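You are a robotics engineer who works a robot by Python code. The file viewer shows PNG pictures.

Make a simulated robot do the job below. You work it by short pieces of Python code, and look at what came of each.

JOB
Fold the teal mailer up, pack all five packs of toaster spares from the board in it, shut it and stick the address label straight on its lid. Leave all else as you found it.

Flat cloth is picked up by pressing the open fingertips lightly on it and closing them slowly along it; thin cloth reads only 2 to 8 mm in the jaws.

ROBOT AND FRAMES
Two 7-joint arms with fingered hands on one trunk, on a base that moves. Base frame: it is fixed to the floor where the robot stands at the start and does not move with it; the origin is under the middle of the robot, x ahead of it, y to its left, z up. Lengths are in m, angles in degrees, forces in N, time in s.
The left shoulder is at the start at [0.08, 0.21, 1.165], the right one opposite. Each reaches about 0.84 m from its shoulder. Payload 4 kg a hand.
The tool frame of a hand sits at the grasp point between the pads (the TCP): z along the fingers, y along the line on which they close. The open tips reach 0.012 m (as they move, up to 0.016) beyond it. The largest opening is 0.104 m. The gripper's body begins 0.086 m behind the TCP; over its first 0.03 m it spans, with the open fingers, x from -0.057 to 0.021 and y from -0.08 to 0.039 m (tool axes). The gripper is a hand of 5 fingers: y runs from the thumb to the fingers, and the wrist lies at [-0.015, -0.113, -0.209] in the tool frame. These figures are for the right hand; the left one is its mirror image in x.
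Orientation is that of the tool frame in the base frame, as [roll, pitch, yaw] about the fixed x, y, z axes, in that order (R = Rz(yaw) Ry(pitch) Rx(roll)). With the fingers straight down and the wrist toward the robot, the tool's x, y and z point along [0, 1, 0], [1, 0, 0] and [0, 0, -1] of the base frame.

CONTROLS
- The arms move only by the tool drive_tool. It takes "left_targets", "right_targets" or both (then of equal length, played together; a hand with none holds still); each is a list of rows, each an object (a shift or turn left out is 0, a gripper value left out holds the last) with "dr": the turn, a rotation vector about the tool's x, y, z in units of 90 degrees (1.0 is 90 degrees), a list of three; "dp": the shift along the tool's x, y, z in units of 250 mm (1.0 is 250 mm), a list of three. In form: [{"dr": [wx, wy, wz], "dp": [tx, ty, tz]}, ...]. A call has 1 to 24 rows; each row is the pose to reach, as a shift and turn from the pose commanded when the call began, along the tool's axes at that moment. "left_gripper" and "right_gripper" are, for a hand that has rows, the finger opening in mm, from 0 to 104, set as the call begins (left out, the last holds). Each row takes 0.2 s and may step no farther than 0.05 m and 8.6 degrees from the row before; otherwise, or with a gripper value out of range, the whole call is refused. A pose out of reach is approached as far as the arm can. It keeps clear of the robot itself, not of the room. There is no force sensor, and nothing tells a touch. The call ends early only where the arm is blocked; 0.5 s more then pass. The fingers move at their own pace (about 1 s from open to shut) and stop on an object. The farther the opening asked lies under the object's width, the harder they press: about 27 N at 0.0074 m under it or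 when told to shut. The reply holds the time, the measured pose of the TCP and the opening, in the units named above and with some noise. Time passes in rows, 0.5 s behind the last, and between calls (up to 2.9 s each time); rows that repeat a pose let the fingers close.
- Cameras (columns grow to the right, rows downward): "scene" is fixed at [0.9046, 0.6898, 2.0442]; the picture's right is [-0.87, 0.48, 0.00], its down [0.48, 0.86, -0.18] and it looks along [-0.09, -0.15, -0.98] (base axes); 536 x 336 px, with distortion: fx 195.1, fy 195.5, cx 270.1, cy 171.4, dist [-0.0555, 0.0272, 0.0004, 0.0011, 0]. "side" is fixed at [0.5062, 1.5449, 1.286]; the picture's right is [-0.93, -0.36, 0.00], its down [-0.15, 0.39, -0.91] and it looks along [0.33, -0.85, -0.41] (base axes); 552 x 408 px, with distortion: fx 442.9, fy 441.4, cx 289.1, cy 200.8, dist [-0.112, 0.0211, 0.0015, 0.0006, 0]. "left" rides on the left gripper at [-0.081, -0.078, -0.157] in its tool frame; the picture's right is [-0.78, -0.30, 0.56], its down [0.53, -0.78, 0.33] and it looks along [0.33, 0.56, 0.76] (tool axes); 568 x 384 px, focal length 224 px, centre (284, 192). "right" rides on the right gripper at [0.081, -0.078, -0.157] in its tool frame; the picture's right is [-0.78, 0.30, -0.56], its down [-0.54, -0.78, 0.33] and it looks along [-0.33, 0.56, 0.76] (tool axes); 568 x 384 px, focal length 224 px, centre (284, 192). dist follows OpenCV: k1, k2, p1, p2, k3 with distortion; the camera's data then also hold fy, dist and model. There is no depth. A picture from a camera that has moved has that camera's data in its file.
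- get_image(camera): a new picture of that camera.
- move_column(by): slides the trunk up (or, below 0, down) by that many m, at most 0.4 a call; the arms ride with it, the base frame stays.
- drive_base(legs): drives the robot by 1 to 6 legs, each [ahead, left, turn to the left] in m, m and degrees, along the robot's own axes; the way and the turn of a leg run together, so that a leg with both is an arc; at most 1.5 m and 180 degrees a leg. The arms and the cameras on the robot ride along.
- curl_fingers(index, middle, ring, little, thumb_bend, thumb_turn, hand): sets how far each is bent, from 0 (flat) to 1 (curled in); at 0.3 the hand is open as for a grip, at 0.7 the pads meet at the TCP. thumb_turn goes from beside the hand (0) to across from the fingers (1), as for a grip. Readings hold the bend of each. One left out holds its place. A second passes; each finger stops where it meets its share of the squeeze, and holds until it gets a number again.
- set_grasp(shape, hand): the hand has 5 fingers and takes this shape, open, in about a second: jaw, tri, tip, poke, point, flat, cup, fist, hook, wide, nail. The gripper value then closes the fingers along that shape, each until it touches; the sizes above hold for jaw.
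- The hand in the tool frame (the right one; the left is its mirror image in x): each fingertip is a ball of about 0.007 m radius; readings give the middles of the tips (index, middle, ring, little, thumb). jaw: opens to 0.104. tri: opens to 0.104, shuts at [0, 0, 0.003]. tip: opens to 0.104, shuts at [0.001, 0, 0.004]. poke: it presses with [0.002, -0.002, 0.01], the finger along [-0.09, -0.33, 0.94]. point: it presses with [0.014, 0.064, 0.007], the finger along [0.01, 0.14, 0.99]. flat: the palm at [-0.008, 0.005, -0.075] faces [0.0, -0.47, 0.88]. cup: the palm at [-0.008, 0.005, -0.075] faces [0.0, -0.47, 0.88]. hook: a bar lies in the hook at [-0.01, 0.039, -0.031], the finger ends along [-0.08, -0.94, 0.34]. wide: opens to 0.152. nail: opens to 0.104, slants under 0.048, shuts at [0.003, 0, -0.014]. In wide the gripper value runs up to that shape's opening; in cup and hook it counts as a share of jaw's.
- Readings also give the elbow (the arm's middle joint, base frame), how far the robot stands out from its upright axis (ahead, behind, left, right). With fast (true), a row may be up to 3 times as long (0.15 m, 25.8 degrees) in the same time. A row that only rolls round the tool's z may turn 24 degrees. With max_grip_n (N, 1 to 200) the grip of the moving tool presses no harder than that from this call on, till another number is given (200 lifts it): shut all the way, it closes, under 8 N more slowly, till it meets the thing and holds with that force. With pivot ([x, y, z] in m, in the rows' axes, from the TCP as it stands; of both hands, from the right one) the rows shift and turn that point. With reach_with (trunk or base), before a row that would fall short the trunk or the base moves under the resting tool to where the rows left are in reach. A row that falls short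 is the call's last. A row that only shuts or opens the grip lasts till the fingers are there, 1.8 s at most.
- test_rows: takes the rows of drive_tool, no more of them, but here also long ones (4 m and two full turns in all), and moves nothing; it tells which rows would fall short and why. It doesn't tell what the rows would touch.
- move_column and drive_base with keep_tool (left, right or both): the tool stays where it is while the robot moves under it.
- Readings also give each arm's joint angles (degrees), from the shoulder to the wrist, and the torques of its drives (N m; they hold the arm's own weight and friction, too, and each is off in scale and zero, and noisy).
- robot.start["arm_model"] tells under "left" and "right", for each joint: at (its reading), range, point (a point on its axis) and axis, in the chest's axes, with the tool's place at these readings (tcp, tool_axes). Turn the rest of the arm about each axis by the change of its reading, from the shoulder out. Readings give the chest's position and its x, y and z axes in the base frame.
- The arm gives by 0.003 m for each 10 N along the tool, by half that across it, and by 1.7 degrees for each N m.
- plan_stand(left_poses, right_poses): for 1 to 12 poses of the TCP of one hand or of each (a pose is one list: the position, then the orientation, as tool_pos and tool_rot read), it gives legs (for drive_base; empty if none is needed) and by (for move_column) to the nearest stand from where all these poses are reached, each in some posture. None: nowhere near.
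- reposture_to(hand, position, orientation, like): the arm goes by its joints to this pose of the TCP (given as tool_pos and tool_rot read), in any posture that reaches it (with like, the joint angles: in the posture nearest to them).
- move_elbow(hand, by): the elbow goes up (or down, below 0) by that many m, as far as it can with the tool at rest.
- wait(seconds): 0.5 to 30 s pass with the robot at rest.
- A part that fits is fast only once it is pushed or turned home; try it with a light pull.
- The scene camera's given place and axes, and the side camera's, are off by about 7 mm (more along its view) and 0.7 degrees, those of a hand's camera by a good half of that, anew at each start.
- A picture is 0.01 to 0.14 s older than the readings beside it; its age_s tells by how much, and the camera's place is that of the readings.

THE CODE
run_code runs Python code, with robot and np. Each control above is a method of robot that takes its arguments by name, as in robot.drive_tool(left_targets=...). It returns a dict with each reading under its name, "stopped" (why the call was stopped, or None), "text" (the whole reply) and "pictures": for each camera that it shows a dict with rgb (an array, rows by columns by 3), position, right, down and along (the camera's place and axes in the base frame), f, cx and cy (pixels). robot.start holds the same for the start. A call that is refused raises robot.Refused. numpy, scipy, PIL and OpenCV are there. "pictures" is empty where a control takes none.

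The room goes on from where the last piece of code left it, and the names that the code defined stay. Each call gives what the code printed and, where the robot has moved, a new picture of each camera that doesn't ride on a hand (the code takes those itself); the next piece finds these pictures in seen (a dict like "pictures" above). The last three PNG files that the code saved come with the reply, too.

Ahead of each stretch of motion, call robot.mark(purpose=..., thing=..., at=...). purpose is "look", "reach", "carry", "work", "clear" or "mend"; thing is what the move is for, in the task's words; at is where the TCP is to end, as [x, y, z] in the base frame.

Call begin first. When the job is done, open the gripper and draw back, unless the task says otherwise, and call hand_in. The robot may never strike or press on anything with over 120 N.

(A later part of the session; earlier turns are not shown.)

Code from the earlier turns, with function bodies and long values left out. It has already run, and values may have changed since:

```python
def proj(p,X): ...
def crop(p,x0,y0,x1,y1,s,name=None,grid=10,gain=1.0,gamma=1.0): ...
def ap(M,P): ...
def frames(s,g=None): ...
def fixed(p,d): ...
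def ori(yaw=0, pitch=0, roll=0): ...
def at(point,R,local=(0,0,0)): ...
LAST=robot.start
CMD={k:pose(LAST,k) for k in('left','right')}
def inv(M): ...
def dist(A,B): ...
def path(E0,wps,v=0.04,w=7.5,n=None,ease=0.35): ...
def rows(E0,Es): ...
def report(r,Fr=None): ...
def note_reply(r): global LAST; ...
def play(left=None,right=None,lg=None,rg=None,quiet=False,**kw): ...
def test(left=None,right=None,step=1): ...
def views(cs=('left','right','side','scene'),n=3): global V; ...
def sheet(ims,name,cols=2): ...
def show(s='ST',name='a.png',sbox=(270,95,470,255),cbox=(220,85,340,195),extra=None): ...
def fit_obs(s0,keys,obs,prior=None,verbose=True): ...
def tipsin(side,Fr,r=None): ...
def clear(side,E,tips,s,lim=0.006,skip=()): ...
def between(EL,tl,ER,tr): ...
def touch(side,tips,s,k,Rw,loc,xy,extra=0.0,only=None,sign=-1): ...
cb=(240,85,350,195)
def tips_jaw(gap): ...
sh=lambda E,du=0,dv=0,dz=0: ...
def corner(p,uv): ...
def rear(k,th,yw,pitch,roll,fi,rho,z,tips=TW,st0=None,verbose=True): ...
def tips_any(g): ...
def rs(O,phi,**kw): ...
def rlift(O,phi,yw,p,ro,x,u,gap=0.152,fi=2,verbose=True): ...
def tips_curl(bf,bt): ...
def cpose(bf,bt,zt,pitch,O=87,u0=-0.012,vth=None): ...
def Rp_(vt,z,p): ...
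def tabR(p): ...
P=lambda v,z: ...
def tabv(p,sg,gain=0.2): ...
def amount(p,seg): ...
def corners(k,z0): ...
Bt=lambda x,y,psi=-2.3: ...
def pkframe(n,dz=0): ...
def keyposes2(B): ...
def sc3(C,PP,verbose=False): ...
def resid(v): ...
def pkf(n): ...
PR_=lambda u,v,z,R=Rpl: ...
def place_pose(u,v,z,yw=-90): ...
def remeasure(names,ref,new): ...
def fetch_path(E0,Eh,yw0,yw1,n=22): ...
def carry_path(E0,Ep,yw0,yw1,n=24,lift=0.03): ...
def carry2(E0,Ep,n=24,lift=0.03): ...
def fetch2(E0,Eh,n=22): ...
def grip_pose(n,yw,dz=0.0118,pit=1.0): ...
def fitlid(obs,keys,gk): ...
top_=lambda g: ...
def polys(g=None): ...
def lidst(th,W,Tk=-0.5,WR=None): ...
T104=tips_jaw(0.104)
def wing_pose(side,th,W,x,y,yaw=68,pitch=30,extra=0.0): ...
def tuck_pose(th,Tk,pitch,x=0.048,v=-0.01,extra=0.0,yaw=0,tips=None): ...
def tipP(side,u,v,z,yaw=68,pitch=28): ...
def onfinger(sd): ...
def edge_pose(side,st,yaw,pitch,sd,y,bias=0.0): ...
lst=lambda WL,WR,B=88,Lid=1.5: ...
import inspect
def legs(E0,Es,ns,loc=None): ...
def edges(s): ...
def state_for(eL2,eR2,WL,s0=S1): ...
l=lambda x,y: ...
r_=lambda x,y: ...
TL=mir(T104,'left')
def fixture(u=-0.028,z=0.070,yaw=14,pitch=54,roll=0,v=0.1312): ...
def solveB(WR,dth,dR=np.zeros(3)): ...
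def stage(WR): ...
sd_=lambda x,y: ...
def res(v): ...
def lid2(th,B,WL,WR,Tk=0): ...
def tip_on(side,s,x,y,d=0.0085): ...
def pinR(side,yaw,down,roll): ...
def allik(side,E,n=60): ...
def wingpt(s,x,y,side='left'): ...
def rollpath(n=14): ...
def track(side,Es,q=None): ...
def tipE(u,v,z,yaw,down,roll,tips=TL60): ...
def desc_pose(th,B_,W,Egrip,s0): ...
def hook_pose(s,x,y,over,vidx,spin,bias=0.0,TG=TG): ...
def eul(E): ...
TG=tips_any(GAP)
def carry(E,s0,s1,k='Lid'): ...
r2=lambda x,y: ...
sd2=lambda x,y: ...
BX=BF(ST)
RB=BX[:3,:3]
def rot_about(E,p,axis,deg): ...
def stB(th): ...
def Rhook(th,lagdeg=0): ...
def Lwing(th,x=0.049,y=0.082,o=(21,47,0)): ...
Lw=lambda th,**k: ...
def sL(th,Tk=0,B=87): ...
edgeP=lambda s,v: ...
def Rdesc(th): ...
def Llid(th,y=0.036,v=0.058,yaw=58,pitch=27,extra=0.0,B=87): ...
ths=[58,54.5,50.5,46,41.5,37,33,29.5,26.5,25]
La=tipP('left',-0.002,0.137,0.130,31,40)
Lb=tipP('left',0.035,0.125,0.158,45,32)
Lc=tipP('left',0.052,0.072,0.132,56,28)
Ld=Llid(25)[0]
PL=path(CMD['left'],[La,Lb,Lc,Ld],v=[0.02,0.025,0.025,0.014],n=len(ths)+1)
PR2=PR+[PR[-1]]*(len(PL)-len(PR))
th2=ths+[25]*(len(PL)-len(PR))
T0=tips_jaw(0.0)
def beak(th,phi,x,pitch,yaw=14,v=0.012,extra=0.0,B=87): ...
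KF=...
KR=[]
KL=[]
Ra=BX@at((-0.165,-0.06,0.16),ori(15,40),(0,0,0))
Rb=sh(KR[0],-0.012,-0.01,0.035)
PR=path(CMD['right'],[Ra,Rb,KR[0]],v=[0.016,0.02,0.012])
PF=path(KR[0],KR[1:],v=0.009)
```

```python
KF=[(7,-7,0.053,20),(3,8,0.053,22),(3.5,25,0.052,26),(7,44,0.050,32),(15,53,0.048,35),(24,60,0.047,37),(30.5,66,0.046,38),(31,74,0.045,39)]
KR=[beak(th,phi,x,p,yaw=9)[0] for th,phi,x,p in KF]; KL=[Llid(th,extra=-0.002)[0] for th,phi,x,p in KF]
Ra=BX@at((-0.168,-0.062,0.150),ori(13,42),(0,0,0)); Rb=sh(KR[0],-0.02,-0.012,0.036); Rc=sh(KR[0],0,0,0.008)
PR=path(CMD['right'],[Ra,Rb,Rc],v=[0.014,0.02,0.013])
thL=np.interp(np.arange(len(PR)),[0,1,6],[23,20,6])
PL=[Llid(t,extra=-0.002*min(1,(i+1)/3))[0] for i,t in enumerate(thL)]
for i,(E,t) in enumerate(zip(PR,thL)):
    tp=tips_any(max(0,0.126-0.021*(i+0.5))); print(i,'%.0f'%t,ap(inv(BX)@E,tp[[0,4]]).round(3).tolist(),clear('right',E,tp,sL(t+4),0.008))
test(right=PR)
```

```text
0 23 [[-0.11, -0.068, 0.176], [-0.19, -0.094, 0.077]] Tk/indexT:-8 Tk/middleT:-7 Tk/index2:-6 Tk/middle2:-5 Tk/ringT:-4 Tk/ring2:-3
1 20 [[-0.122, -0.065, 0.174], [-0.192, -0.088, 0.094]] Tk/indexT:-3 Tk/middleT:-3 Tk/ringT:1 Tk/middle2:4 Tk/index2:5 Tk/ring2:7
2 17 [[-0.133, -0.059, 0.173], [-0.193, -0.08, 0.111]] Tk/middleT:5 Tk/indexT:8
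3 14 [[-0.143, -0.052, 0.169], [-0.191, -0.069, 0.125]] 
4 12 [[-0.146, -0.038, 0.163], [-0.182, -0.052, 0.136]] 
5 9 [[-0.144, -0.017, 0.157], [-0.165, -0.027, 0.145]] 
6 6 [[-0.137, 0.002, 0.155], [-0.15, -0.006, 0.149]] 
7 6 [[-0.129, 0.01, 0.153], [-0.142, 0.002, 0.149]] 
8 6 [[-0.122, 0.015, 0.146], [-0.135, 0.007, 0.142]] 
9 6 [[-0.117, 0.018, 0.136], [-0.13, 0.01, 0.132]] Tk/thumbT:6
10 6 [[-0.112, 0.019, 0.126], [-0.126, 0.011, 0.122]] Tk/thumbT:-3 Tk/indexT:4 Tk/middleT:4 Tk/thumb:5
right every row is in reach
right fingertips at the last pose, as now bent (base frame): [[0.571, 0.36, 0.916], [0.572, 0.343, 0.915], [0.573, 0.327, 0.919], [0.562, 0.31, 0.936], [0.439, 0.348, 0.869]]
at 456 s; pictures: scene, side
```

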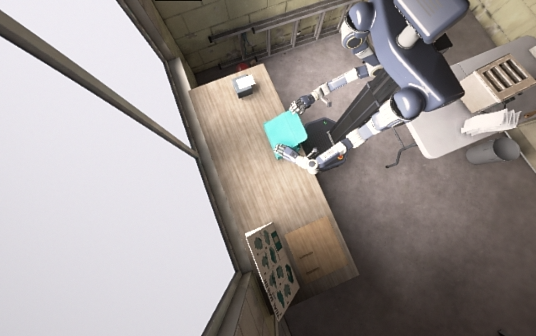

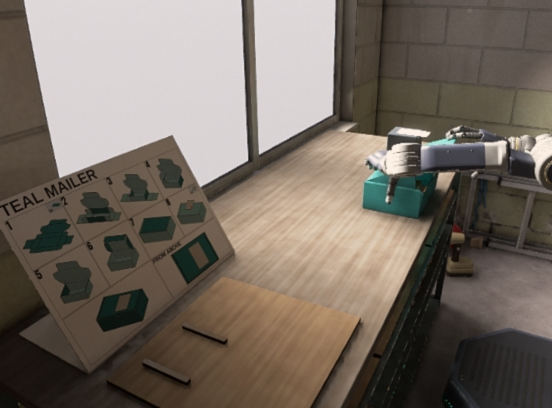

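```python
Ra=BX@at((-0.160,-0.062,0.172),ori(13,42),(0,0,0)); Rb=sh(KR[0],-0.012,-0.014,0.062); Rc=sh(KR[0],0,0,0.010)
PR=path(CMD['right'],[Ra,Rb,Rc],v=[0.02,0.022,0.016],ease=0.2)
thL=np.interp(np.arange(len(PR)),[0,1,6],[23,20,6])
PL=[Llid(t,extra=-0.002*min(1,(i+1)/3))[0] for i,t in enumerate(thL)]
res_=robot.test_rows(right_targets=rows(CMD['right'],PR+path(Rc,KR[1:],v=0.012)))['text']; print(len(PR),res_[:60]); assert 'every row' in res_
robot.mark(purpose='reach',thing='teal mailer (tuck flap)',at=Rc[:3,3].round(3).tolist())
r=play(left=PL,right=PR,rg=0)
views(); show(sL(6),'a.png',(330,80,510,260),cb)
for side in('left','right'): print(side,tipsin(side,BX).round(4).tolist(),LAST[side+'_bend'])
sheet([crop(V['left'],170,0,568,384,2.4,None,20,gain=1.2),crop(V['right'],0,0,368,384,2.4,None,20,gain=1.3)],'b.png')
```

```text
11 every row is in reach
right fingertips at the last pose, as 
reply: ["left joints allow a turn about the tool's z of: [120.0, -40.0]", "right joints allow a turn about the tool's z of: [60.0, -20.0]"]
left pos [0.0253 0.1066 0.0697] lag mm [ 3.2 -0.3  4. ] deg 0.8 gap 0.1035 q [-5, 10, 19, 71, 64, -67, -90] tq [-0.37, 2.82, 0.43, 2.89, -0.97, -0.43, -0.34]
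right pos [-0.1189  0.0101  0.1301] lag mm [ 0.4 -1.7  0.5] deg 0.3 gap 0.0687 q [-2, -24, -37, 110, 132, 41, -139] tq [-0.39, 0.64, -0.82, 8.0, -0.55, -1.18, 0.18]
t 459.2 stopped None
Traceback (most recent call last):
  File "code319", line 8, in <module>
    views(); show(sL(6),'a.png',(330,80,510,260),cb)
    ~~~~~^^
  File "code17", line 12, in views
    V={c:look(c,n if c in('left','right') else 2*n) for c in cs}; return V
         ~~~~^^^^^^^^^^^^^^^^^^^^^^^^^^^^^^^^^^^^^^
  File "code8", line 7, in look
    p=grab(c,n); q=fixed(p,CAMFIX[c]); q['raw']=p; return q
                   ~~~~~^^^^^^^^^^^^^
  File "code7", line 4, in fixed
    q=dict(p); R=Rc(p); R2=Rot.from_rotvec(d[:3]).as_matrix()@R
                 ~~^^^
TypeError: 'numpy.ndarray' object is not callable
at 459 s; pictures: scene, side
```

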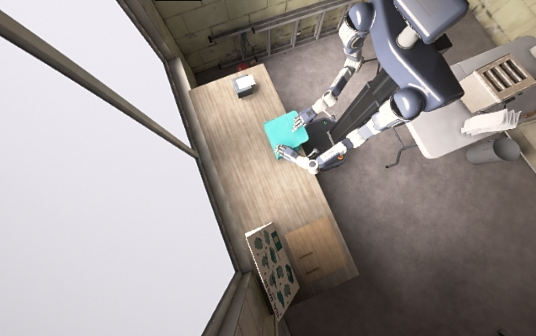

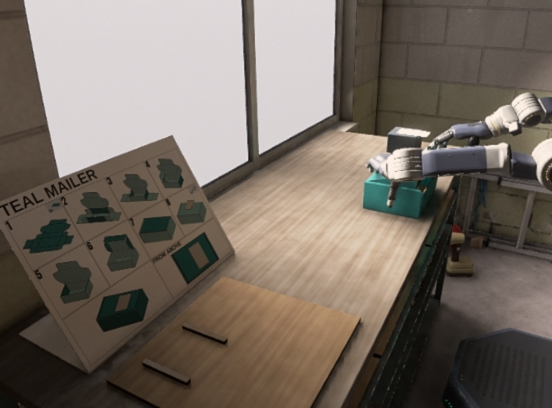

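```python
RC_=Rc.copy()
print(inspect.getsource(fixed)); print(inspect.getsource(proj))
import linecache
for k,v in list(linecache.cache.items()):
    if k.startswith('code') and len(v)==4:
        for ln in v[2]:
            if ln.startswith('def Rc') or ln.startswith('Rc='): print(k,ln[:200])
for side in('left','right'): print(side,tipsin(side,BX).round(4).tolist(),LAST[side+'_bend'])
```

```text
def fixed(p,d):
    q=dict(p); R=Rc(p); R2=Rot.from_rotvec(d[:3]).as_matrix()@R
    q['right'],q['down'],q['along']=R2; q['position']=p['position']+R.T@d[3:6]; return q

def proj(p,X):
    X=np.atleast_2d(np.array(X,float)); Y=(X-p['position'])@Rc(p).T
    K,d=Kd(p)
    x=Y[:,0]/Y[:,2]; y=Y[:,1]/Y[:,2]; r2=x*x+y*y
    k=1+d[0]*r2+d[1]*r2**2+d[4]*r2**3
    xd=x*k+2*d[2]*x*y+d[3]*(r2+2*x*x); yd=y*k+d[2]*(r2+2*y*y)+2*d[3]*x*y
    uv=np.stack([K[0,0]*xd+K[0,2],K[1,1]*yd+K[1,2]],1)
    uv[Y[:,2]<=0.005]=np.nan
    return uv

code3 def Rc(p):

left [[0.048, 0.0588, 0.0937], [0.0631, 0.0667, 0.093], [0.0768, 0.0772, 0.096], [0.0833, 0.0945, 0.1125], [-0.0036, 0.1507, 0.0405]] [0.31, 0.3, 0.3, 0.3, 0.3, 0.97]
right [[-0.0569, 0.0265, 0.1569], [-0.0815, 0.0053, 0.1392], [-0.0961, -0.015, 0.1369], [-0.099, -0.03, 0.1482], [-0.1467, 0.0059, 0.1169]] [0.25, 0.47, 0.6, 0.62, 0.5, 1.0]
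at 459 s; pictures: none, as the robot has not moved
```

```python
src=''.join(linecache.cache['code3'][2]); i=src.index('def Rc(p):'); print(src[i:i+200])
def Rc(p): return np.array([p['right'],p['down'],p['along']])
views(); show(sL(8),'a.png',(330,80,510,260),cb)
sheet([crop(V['left'],170,0,568,384,2.4,None,20,gain=1.0),crop(V['right'],100,50,468,384,2.4,None,20,gain=1.0)],'b.png')
sheet([crop(V['side'],340,100,490,240,5.5,None,10),crop(V['scene'],250,95,325,175,10,None,10)],'c.png')
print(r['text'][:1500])
```

```text
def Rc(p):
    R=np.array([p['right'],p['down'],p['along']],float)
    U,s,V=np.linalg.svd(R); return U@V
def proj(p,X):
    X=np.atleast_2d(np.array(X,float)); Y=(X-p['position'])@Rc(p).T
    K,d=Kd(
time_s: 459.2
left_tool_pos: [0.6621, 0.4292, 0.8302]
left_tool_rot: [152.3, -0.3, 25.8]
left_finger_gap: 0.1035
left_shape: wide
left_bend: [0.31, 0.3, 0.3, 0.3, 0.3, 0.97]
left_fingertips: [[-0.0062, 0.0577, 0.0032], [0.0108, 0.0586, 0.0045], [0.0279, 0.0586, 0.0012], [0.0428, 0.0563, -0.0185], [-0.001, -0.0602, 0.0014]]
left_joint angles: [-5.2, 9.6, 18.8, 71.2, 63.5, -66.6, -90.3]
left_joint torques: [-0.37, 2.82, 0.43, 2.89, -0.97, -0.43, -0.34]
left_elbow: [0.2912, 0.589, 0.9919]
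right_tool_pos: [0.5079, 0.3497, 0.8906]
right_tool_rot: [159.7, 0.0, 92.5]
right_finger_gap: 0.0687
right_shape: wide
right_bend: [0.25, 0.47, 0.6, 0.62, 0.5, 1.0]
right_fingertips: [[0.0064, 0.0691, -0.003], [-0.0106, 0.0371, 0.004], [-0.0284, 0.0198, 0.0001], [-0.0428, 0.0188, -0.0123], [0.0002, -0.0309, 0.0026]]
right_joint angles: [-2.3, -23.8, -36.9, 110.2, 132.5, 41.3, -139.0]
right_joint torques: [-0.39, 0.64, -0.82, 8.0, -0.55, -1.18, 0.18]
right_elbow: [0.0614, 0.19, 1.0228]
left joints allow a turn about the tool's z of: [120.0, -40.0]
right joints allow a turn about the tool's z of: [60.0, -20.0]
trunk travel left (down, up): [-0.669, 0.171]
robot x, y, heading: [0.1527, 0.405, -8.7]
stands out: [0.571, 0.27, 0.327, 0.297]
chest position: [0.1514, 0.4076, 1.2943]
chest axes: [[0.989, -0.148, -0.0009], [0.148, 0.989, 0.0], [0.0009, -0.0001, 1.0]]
at 461 s; pictures: a.png, b.png, c.png
```

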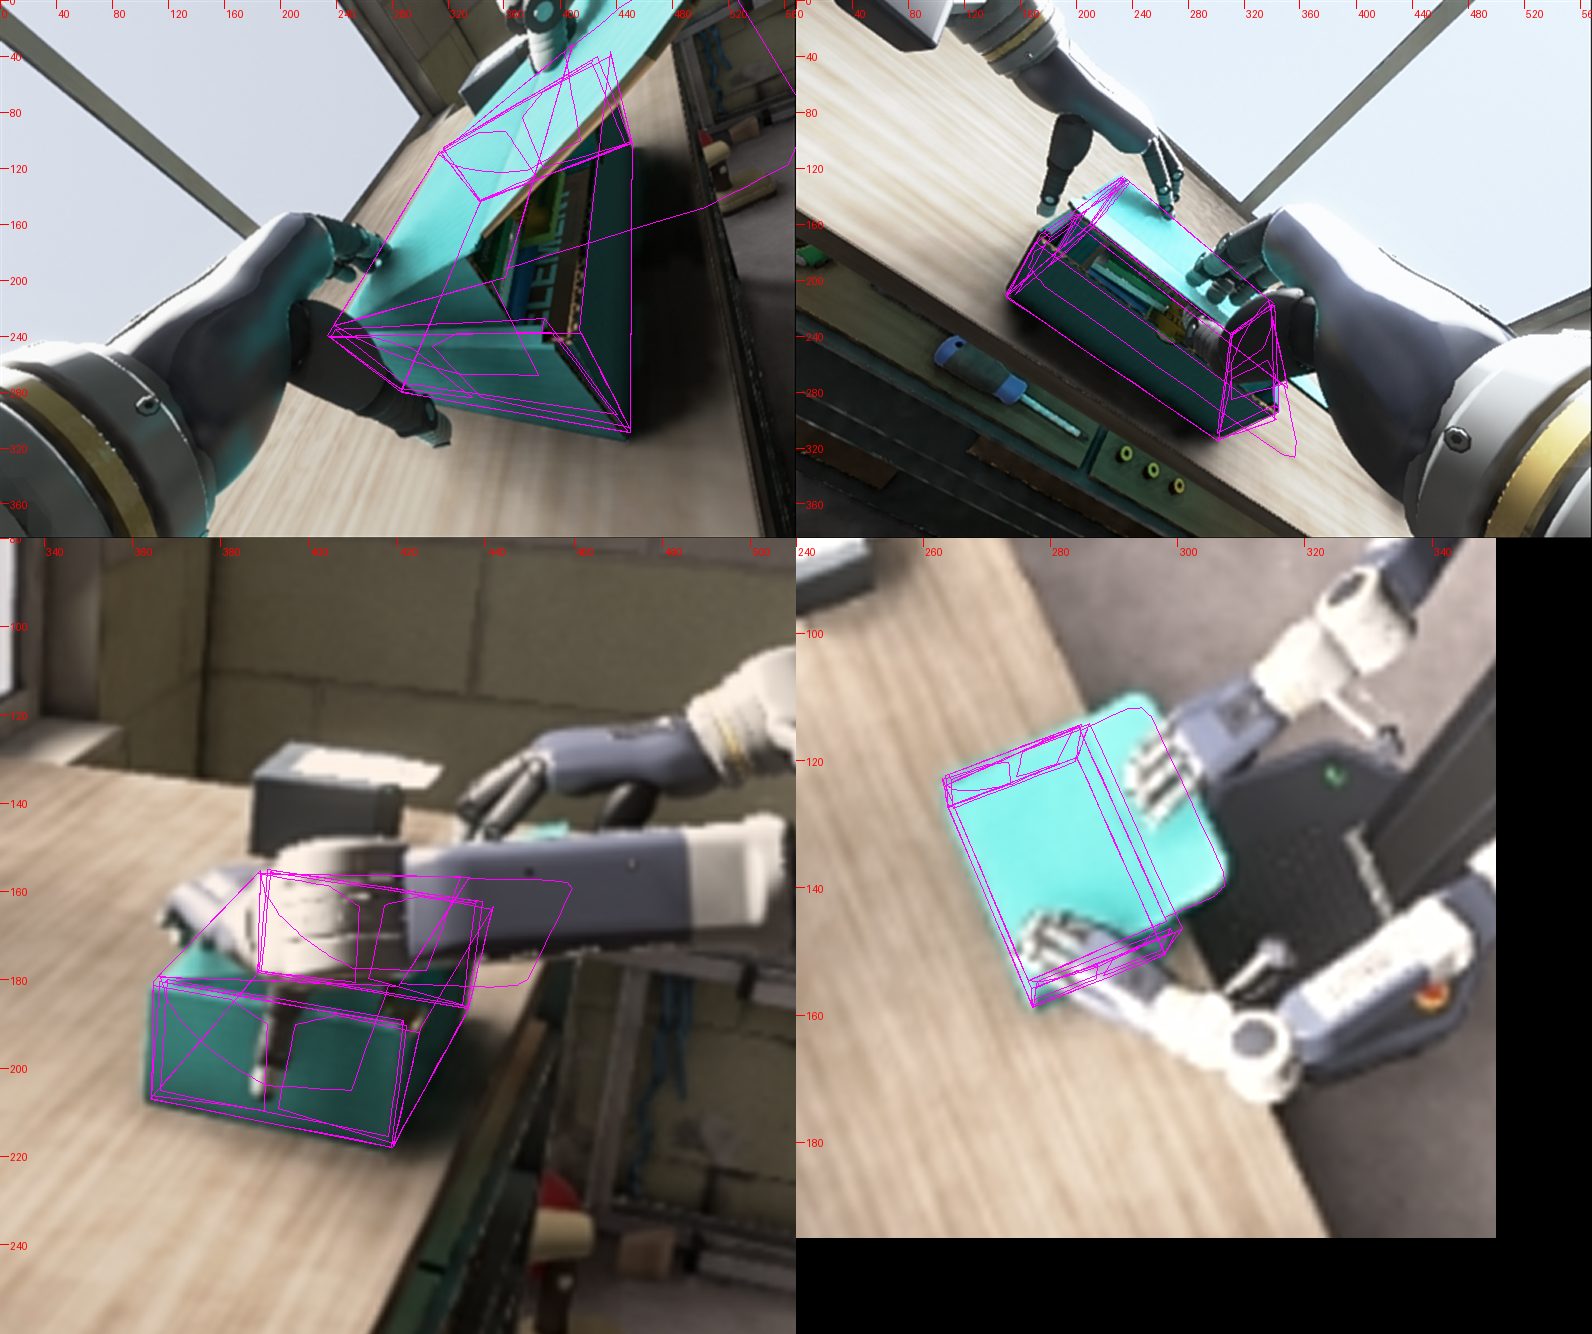

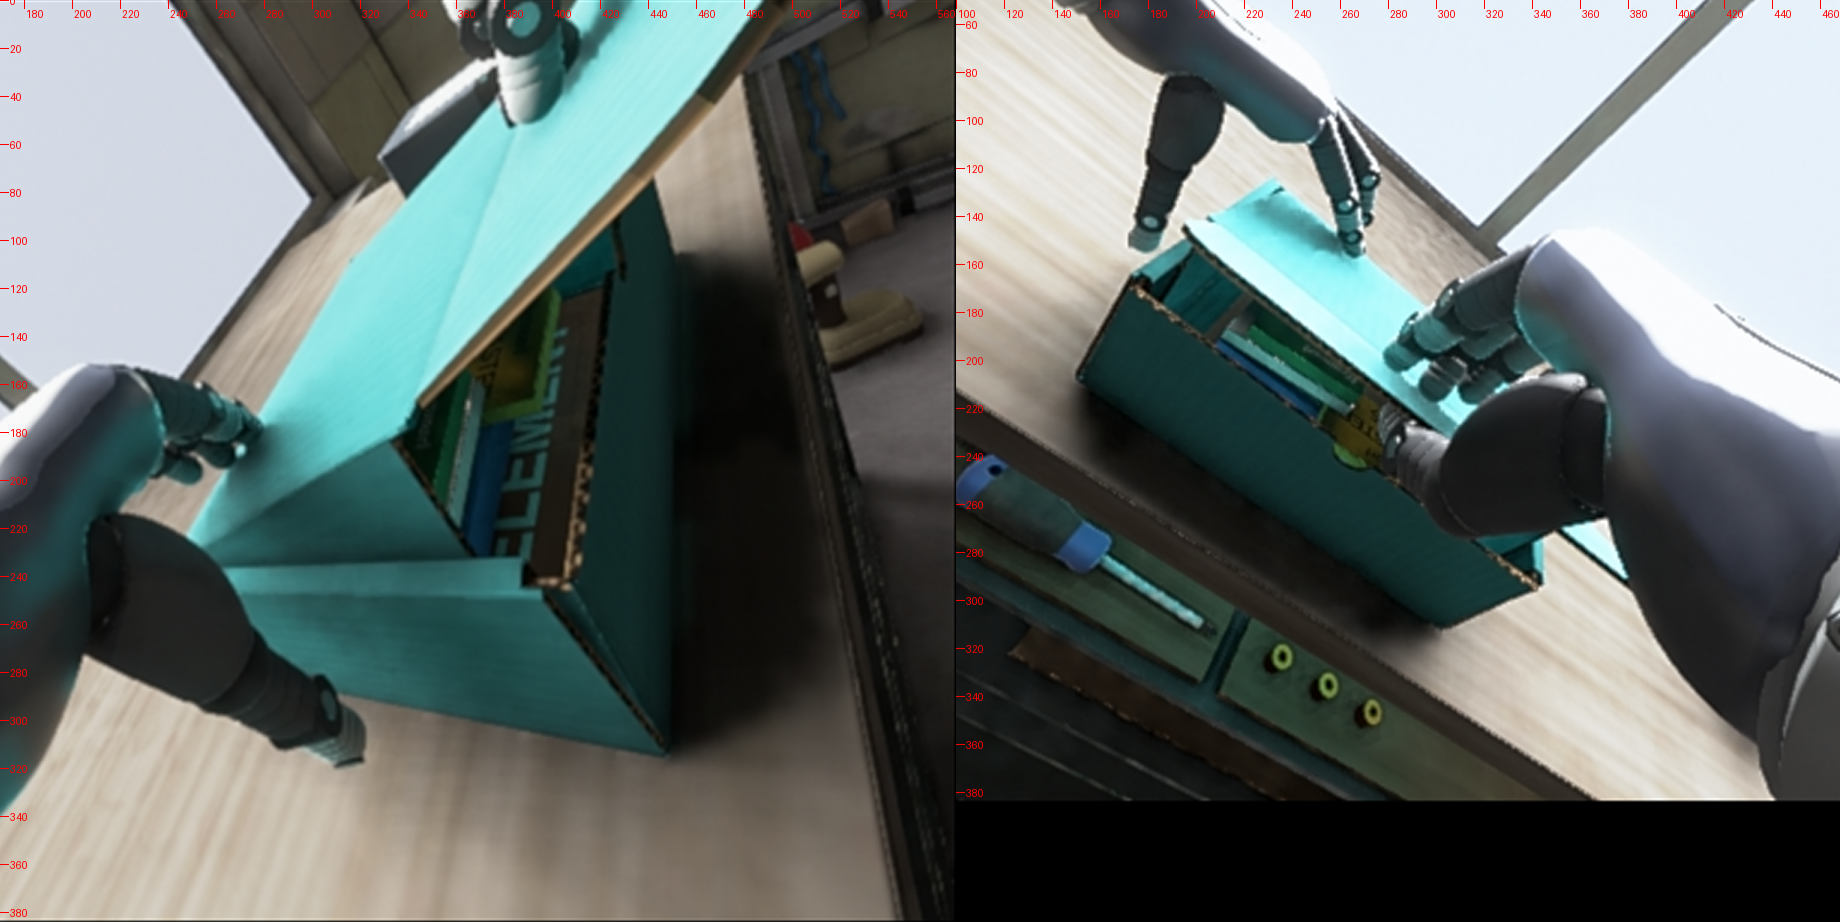

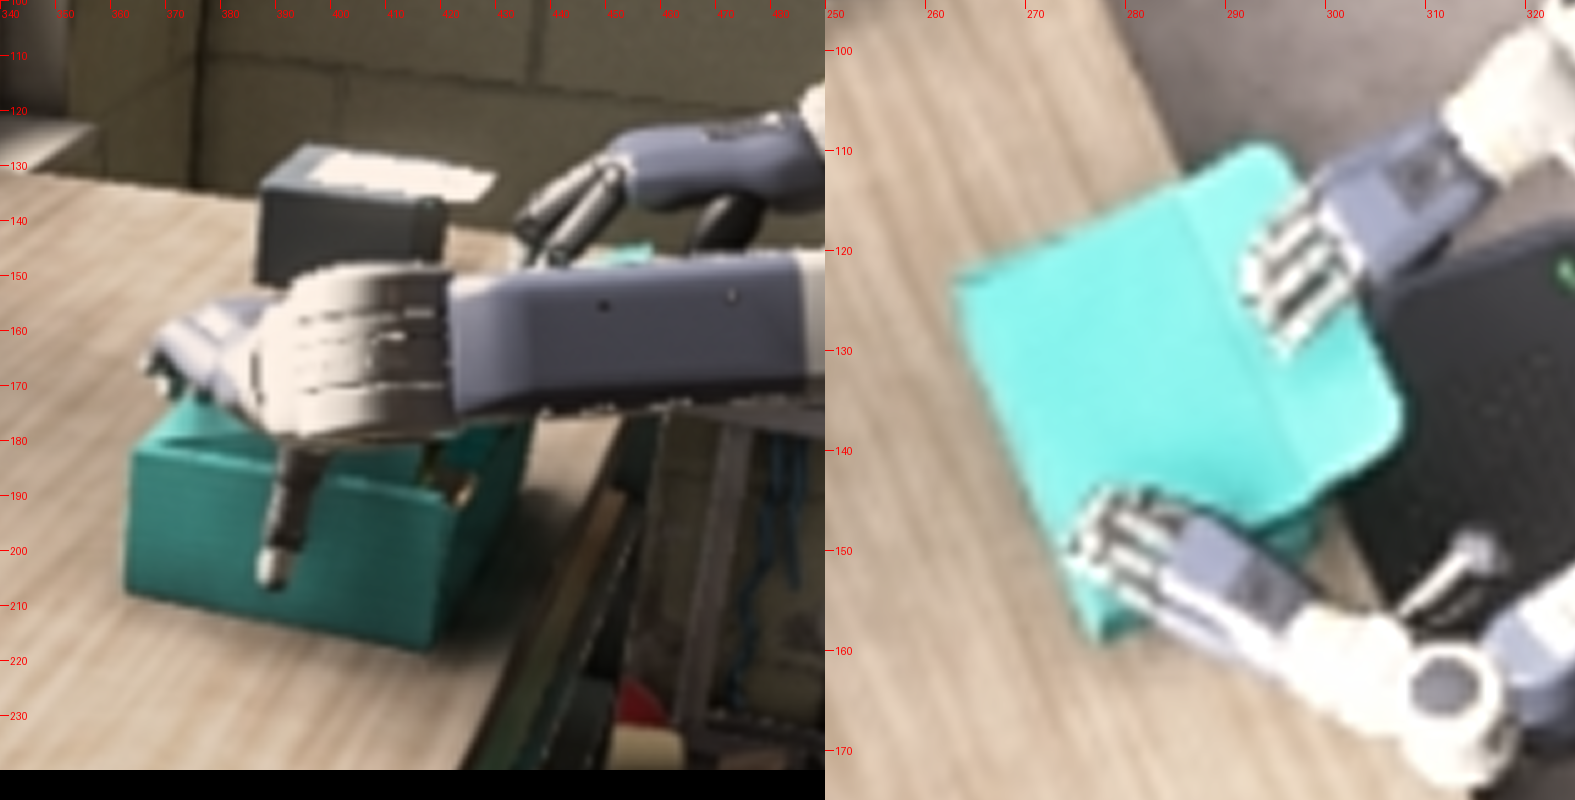

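```python
def Rc(p):
    R=np.array([p['right'],p['down'],p['along']],float)
    U,s,V_=np.linalg.svd(R); return U@V_
g=robot.get_image(camera='right'); print([k for k in g if k not in('text','pictures')])
if 'right_fingertips' in g:
    note_reply(g)
    for side in('left','right'): print(side,tipsin(side,BX).round(4).tolist(),LAST[side+'_bend'],LAST[side+'_finger_gap'],LAST[side+'_joint torques'])
    print(LAST['right_fingertips'])
views()
L_,R_=V['left'],V['right']
l3=lambda x,y:(170+x/2.4,y/2.4); r3=lambda x,y:(100+(x-956)/2.4,50+y/2.4)
obs=[(L_,'Lid',(0.149,0.112),l3(412,412)),(L_,'WL',(0,-0.143),l3(392,438)),(L_,'Tk',((0.01,0.1076),(0.05,0.1076)),l3(560,262)),(L_,'Tk',(0.053,0.1076),l3(705,97)),(L_,'base',(-0.0765,0.123),l3(668,757)),(L_,'F',(0.079,-0.12),l3(570,590)),
(R_,'Tk',((0.071,0.08),(0.071,-0.08)),r3(1300,322)),(R_,'base',(-0.0765,0.12),r3(1079,378)),(R_,'base',(-0.0765,-0.12),r3(1445,628)),(R_,'F',(0.079,0.12),r3(1543,584)),(R_,'F',(0.079,-0.12),r3(1132,280)),(R_,'Lid',(0,0.112),r3(1277,180))]
s8=fit_obs(sL(15),['x','y','yaw','B','Lid','Tk','F'],obs); print('theta',180-s8['B']-s8['Lid'])
print(ap(inv(frames(s8)['Tk'])@BX,tipsin('right',BX)).round(4).tolist(),ap(inv(frames(s8)['Lid'])@BX,tipsin('left',BX)[:3]).round(4).tolist())
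show(s8,'a.png',(330,80,510,260),cb); crop(V['right'],250,170,370,290,7,'b.png',10)
```

```text
['stopped', 'taken']
x 0.6281(0.001) y 0.3314(0.0007) yaw -5.771(0.4) B 94.52(0.5) Lid 68.84(0.5) Tk -10.55(0.7) F 85.57(0.6) | res [ 0.8  0.5  0.3 -4.7  3.  -0.3  0.3 -0.4  3.2 -0.7 -2.2 -5.6 -3.4  1.9
 -4.9 -1.8 -3.9  0.4 -4.6  2.1 -0.7  4. ]
theta 16.646306178597598
[[0.0042, 0.0217, -0.0369], [0.0182, 0.0009, -0.0099], [0.0303, -0.0193, -0.001], [0.0382, -0.0343, -0.0096], [0.066, 0.0023, 0.0397]] [[0.0273, 0.0527, -0.0067], [0.0125, 0.0604, -0.0104], [0.0002, 0.0706, -0.0172]]
at 461 s; pictures: a.png, b.png
```

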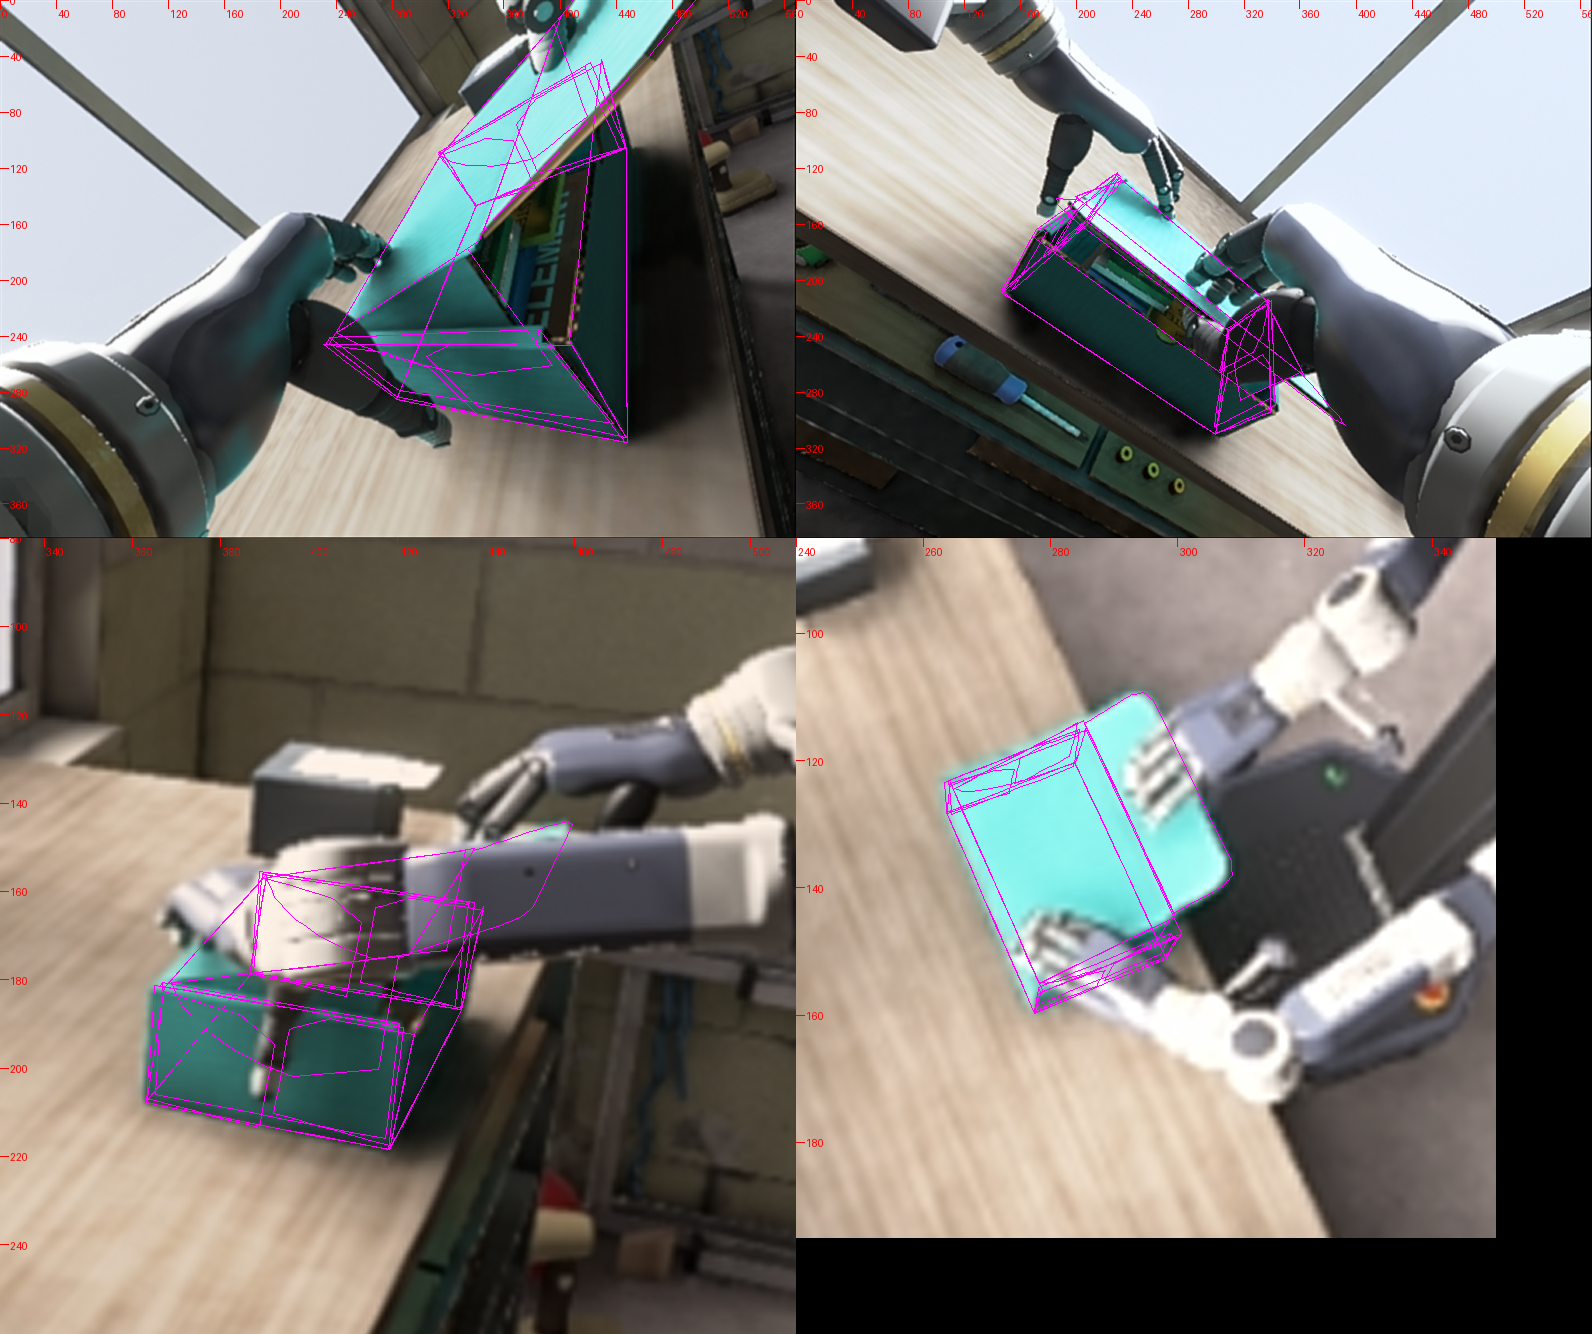

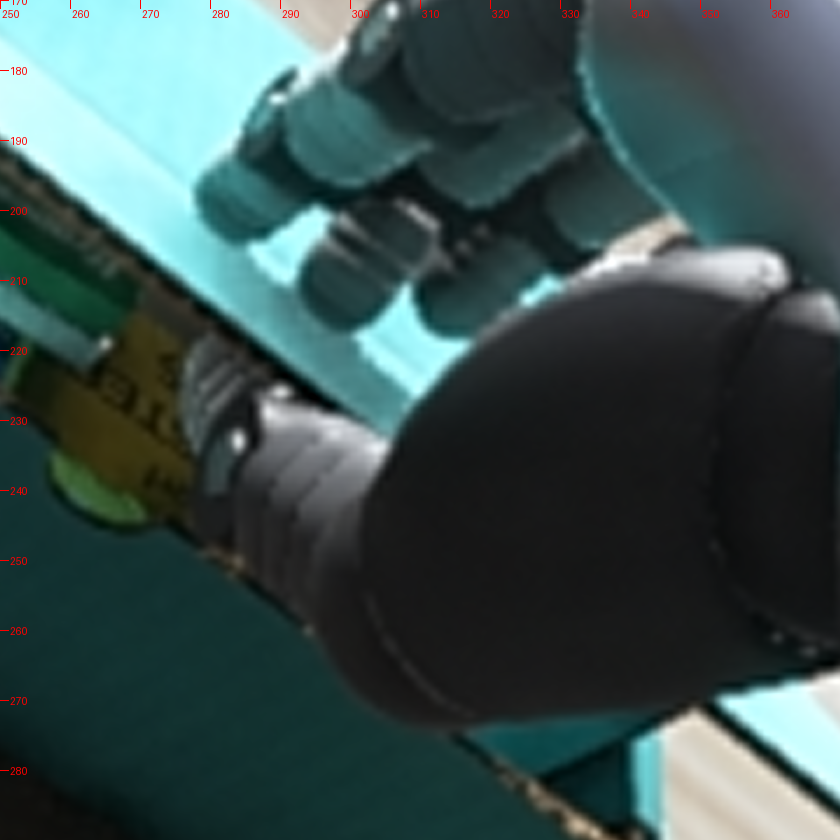

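```python
r=robot.wait(seconds=0.5); note_reply(r)
for side in('left','right'): print(side,tipsin(side,BX).round(4).tolist(),LAST[side+'_bend'],LAST[side+'_finger_gap'],LAST[side+'_joint torques'])
print(LAST['right_fingertips']); report(r,BX)
```

```text
left [[0.0466, 0.0585, 0.0934], [0.0608, 0.0672, 0.0926], [0.0745, 0.0775, 0.0957], [0.0811, 0.0948, 0.1122], [-0.0057, 0.1515, 0.0405]] [0.3, 0.3, 0.3, 0.3, 0.3, 0.97] 0.1041 [-0.68, 3.58, 0.2, 3.44, -0.44, -0.37, -0.32]
right [[-0.085, 0.0241, 0.139], [-0.0867, 0.0065, 0.1393], [-0.0813, -0.0091, 0.1456], [-0.0808, -0.0236, 0.158], [-0.1166, 0.0145, 0.1378]] [0.46, 0.52, 0.48, 0.47, 0.79, 1.0] 0.0427 [0.15, -0.43, -0.44, 6.33, -0.44, -0.41, 0.27]
[[0.0062, 0.0352, 0.0065], [-0.0109, 0.0311, 0.0046], [-0.0271, 0.036, -0.0002], [-0.0416, 0.0387, -0.0124], [0.0018, 0.0042, -0.0041]]
left pos [0.0231 0.1073 0.0695] lag mm [1.1 0.4 3.8] deg 0.7 gap 0.1041 q [-5, 10, 19, 71, 63, -67, -90] tq [-0.68, 3.58, 0.2, 3.44, -0.44, -0.37, -0.32]
right pos [-0.1188  0.0124  0.1325] lag mm [0.6 0.5 2.9] deg 0.9 gap 0.0427 q [-2, -24, -37, 110, 132, 40, -138] tq [0.15, -0.43, -0.44, 6.33, -0.44, -0.41, 0.27]
t 461.6 stopped None
at 462 s; pictures: scene, side
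```

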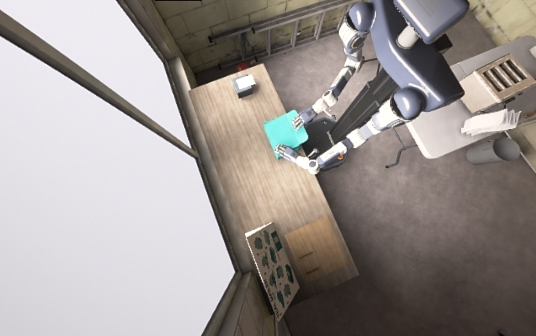

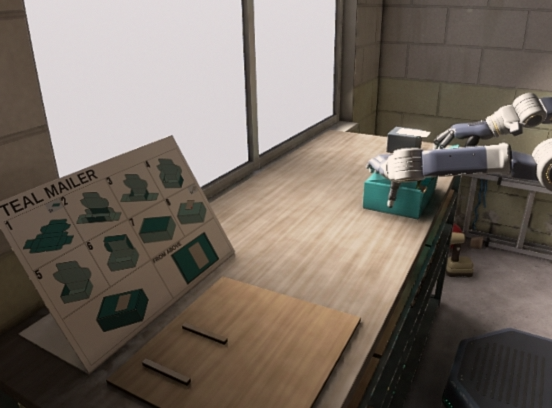

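```python
Rup=sh(CMD['right'],-0.004,0,0.044)
PR=[sh(CMD['right'],-0.001,0,0.001),sh(CMD['right'],-0.003,0,0.002),sh(CMD['right'],-0.006,0,0.006),sh(CMD['right'],-0.008,0,0.018),sh(CMD['right'],-0.007,0,0.034),Rup]
robot.mark(purpose='mend',thing='teal mailer (tuck flap)',at=Rup[:3,3].round(3).tolist())
r=play(right=PR,rg=66)
views(); show(sL(8),'a.png',(330,80,510,260),cb)
for side in('left','right'): print(side,tipsin(side,BX).round(4).tolist(),LAST[side+'_bend'])
sheet([crop(V['left'],170,0,568,384,2.4,None,20,gain=1.0),crop(V['right'],100,50,468,384,2.4,None,20,gain=1.0)],'b.png')
```

```text
reply: ["right joints allow a turn about the tool's z of: [70.0, -20.0]"]
left pos [0.0254 0.1061 0.0691] lag mm [ 3.4 -0.8  3.4] deg 1.0 gap 0.104 q [-5, 10, 19, 71, 64, -67, -90] tq [-0.6, 3.21, 0.3, 3.17, -0.73, -0.37, -0.34]
right pos [-0.1234  0.0112  0.1731] lag mm [-0.  -0.6 -0.5] deg 0.0 gap 0.0731 q [-2, -23, -40, 118, 135, 50, -144] tq [-0.14, 0.86, -0.72, 7.76, -0.63, -1.43, 0.21]
t 463.4 stopped None
left [[0.0488, 0.0575, 0.0934], [0.0631, 0.0662, 0.0926], [0.0768, 0.0766, 0.0956], [0.0833, 0.094, 0.112], [-0.0032, 0.1502, 0.0397]] [0.3, 0.3, 0.3, 0.3, 0.3, 0.97]
right [[-0.0752, 0.0253, 0.1874], [-0.0836, 0.0067, 0.1829], [-0.0813, -0.0096, 0.1868], [-0.0817, -0.0244, 0.1996], [-0.1603, 0.0053, 0.1562]] [0.36, 0.44, 0.44, 0.45, 0.44, 0.99]
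at 463 s; pictures: scene, side, a.png, b.png
```

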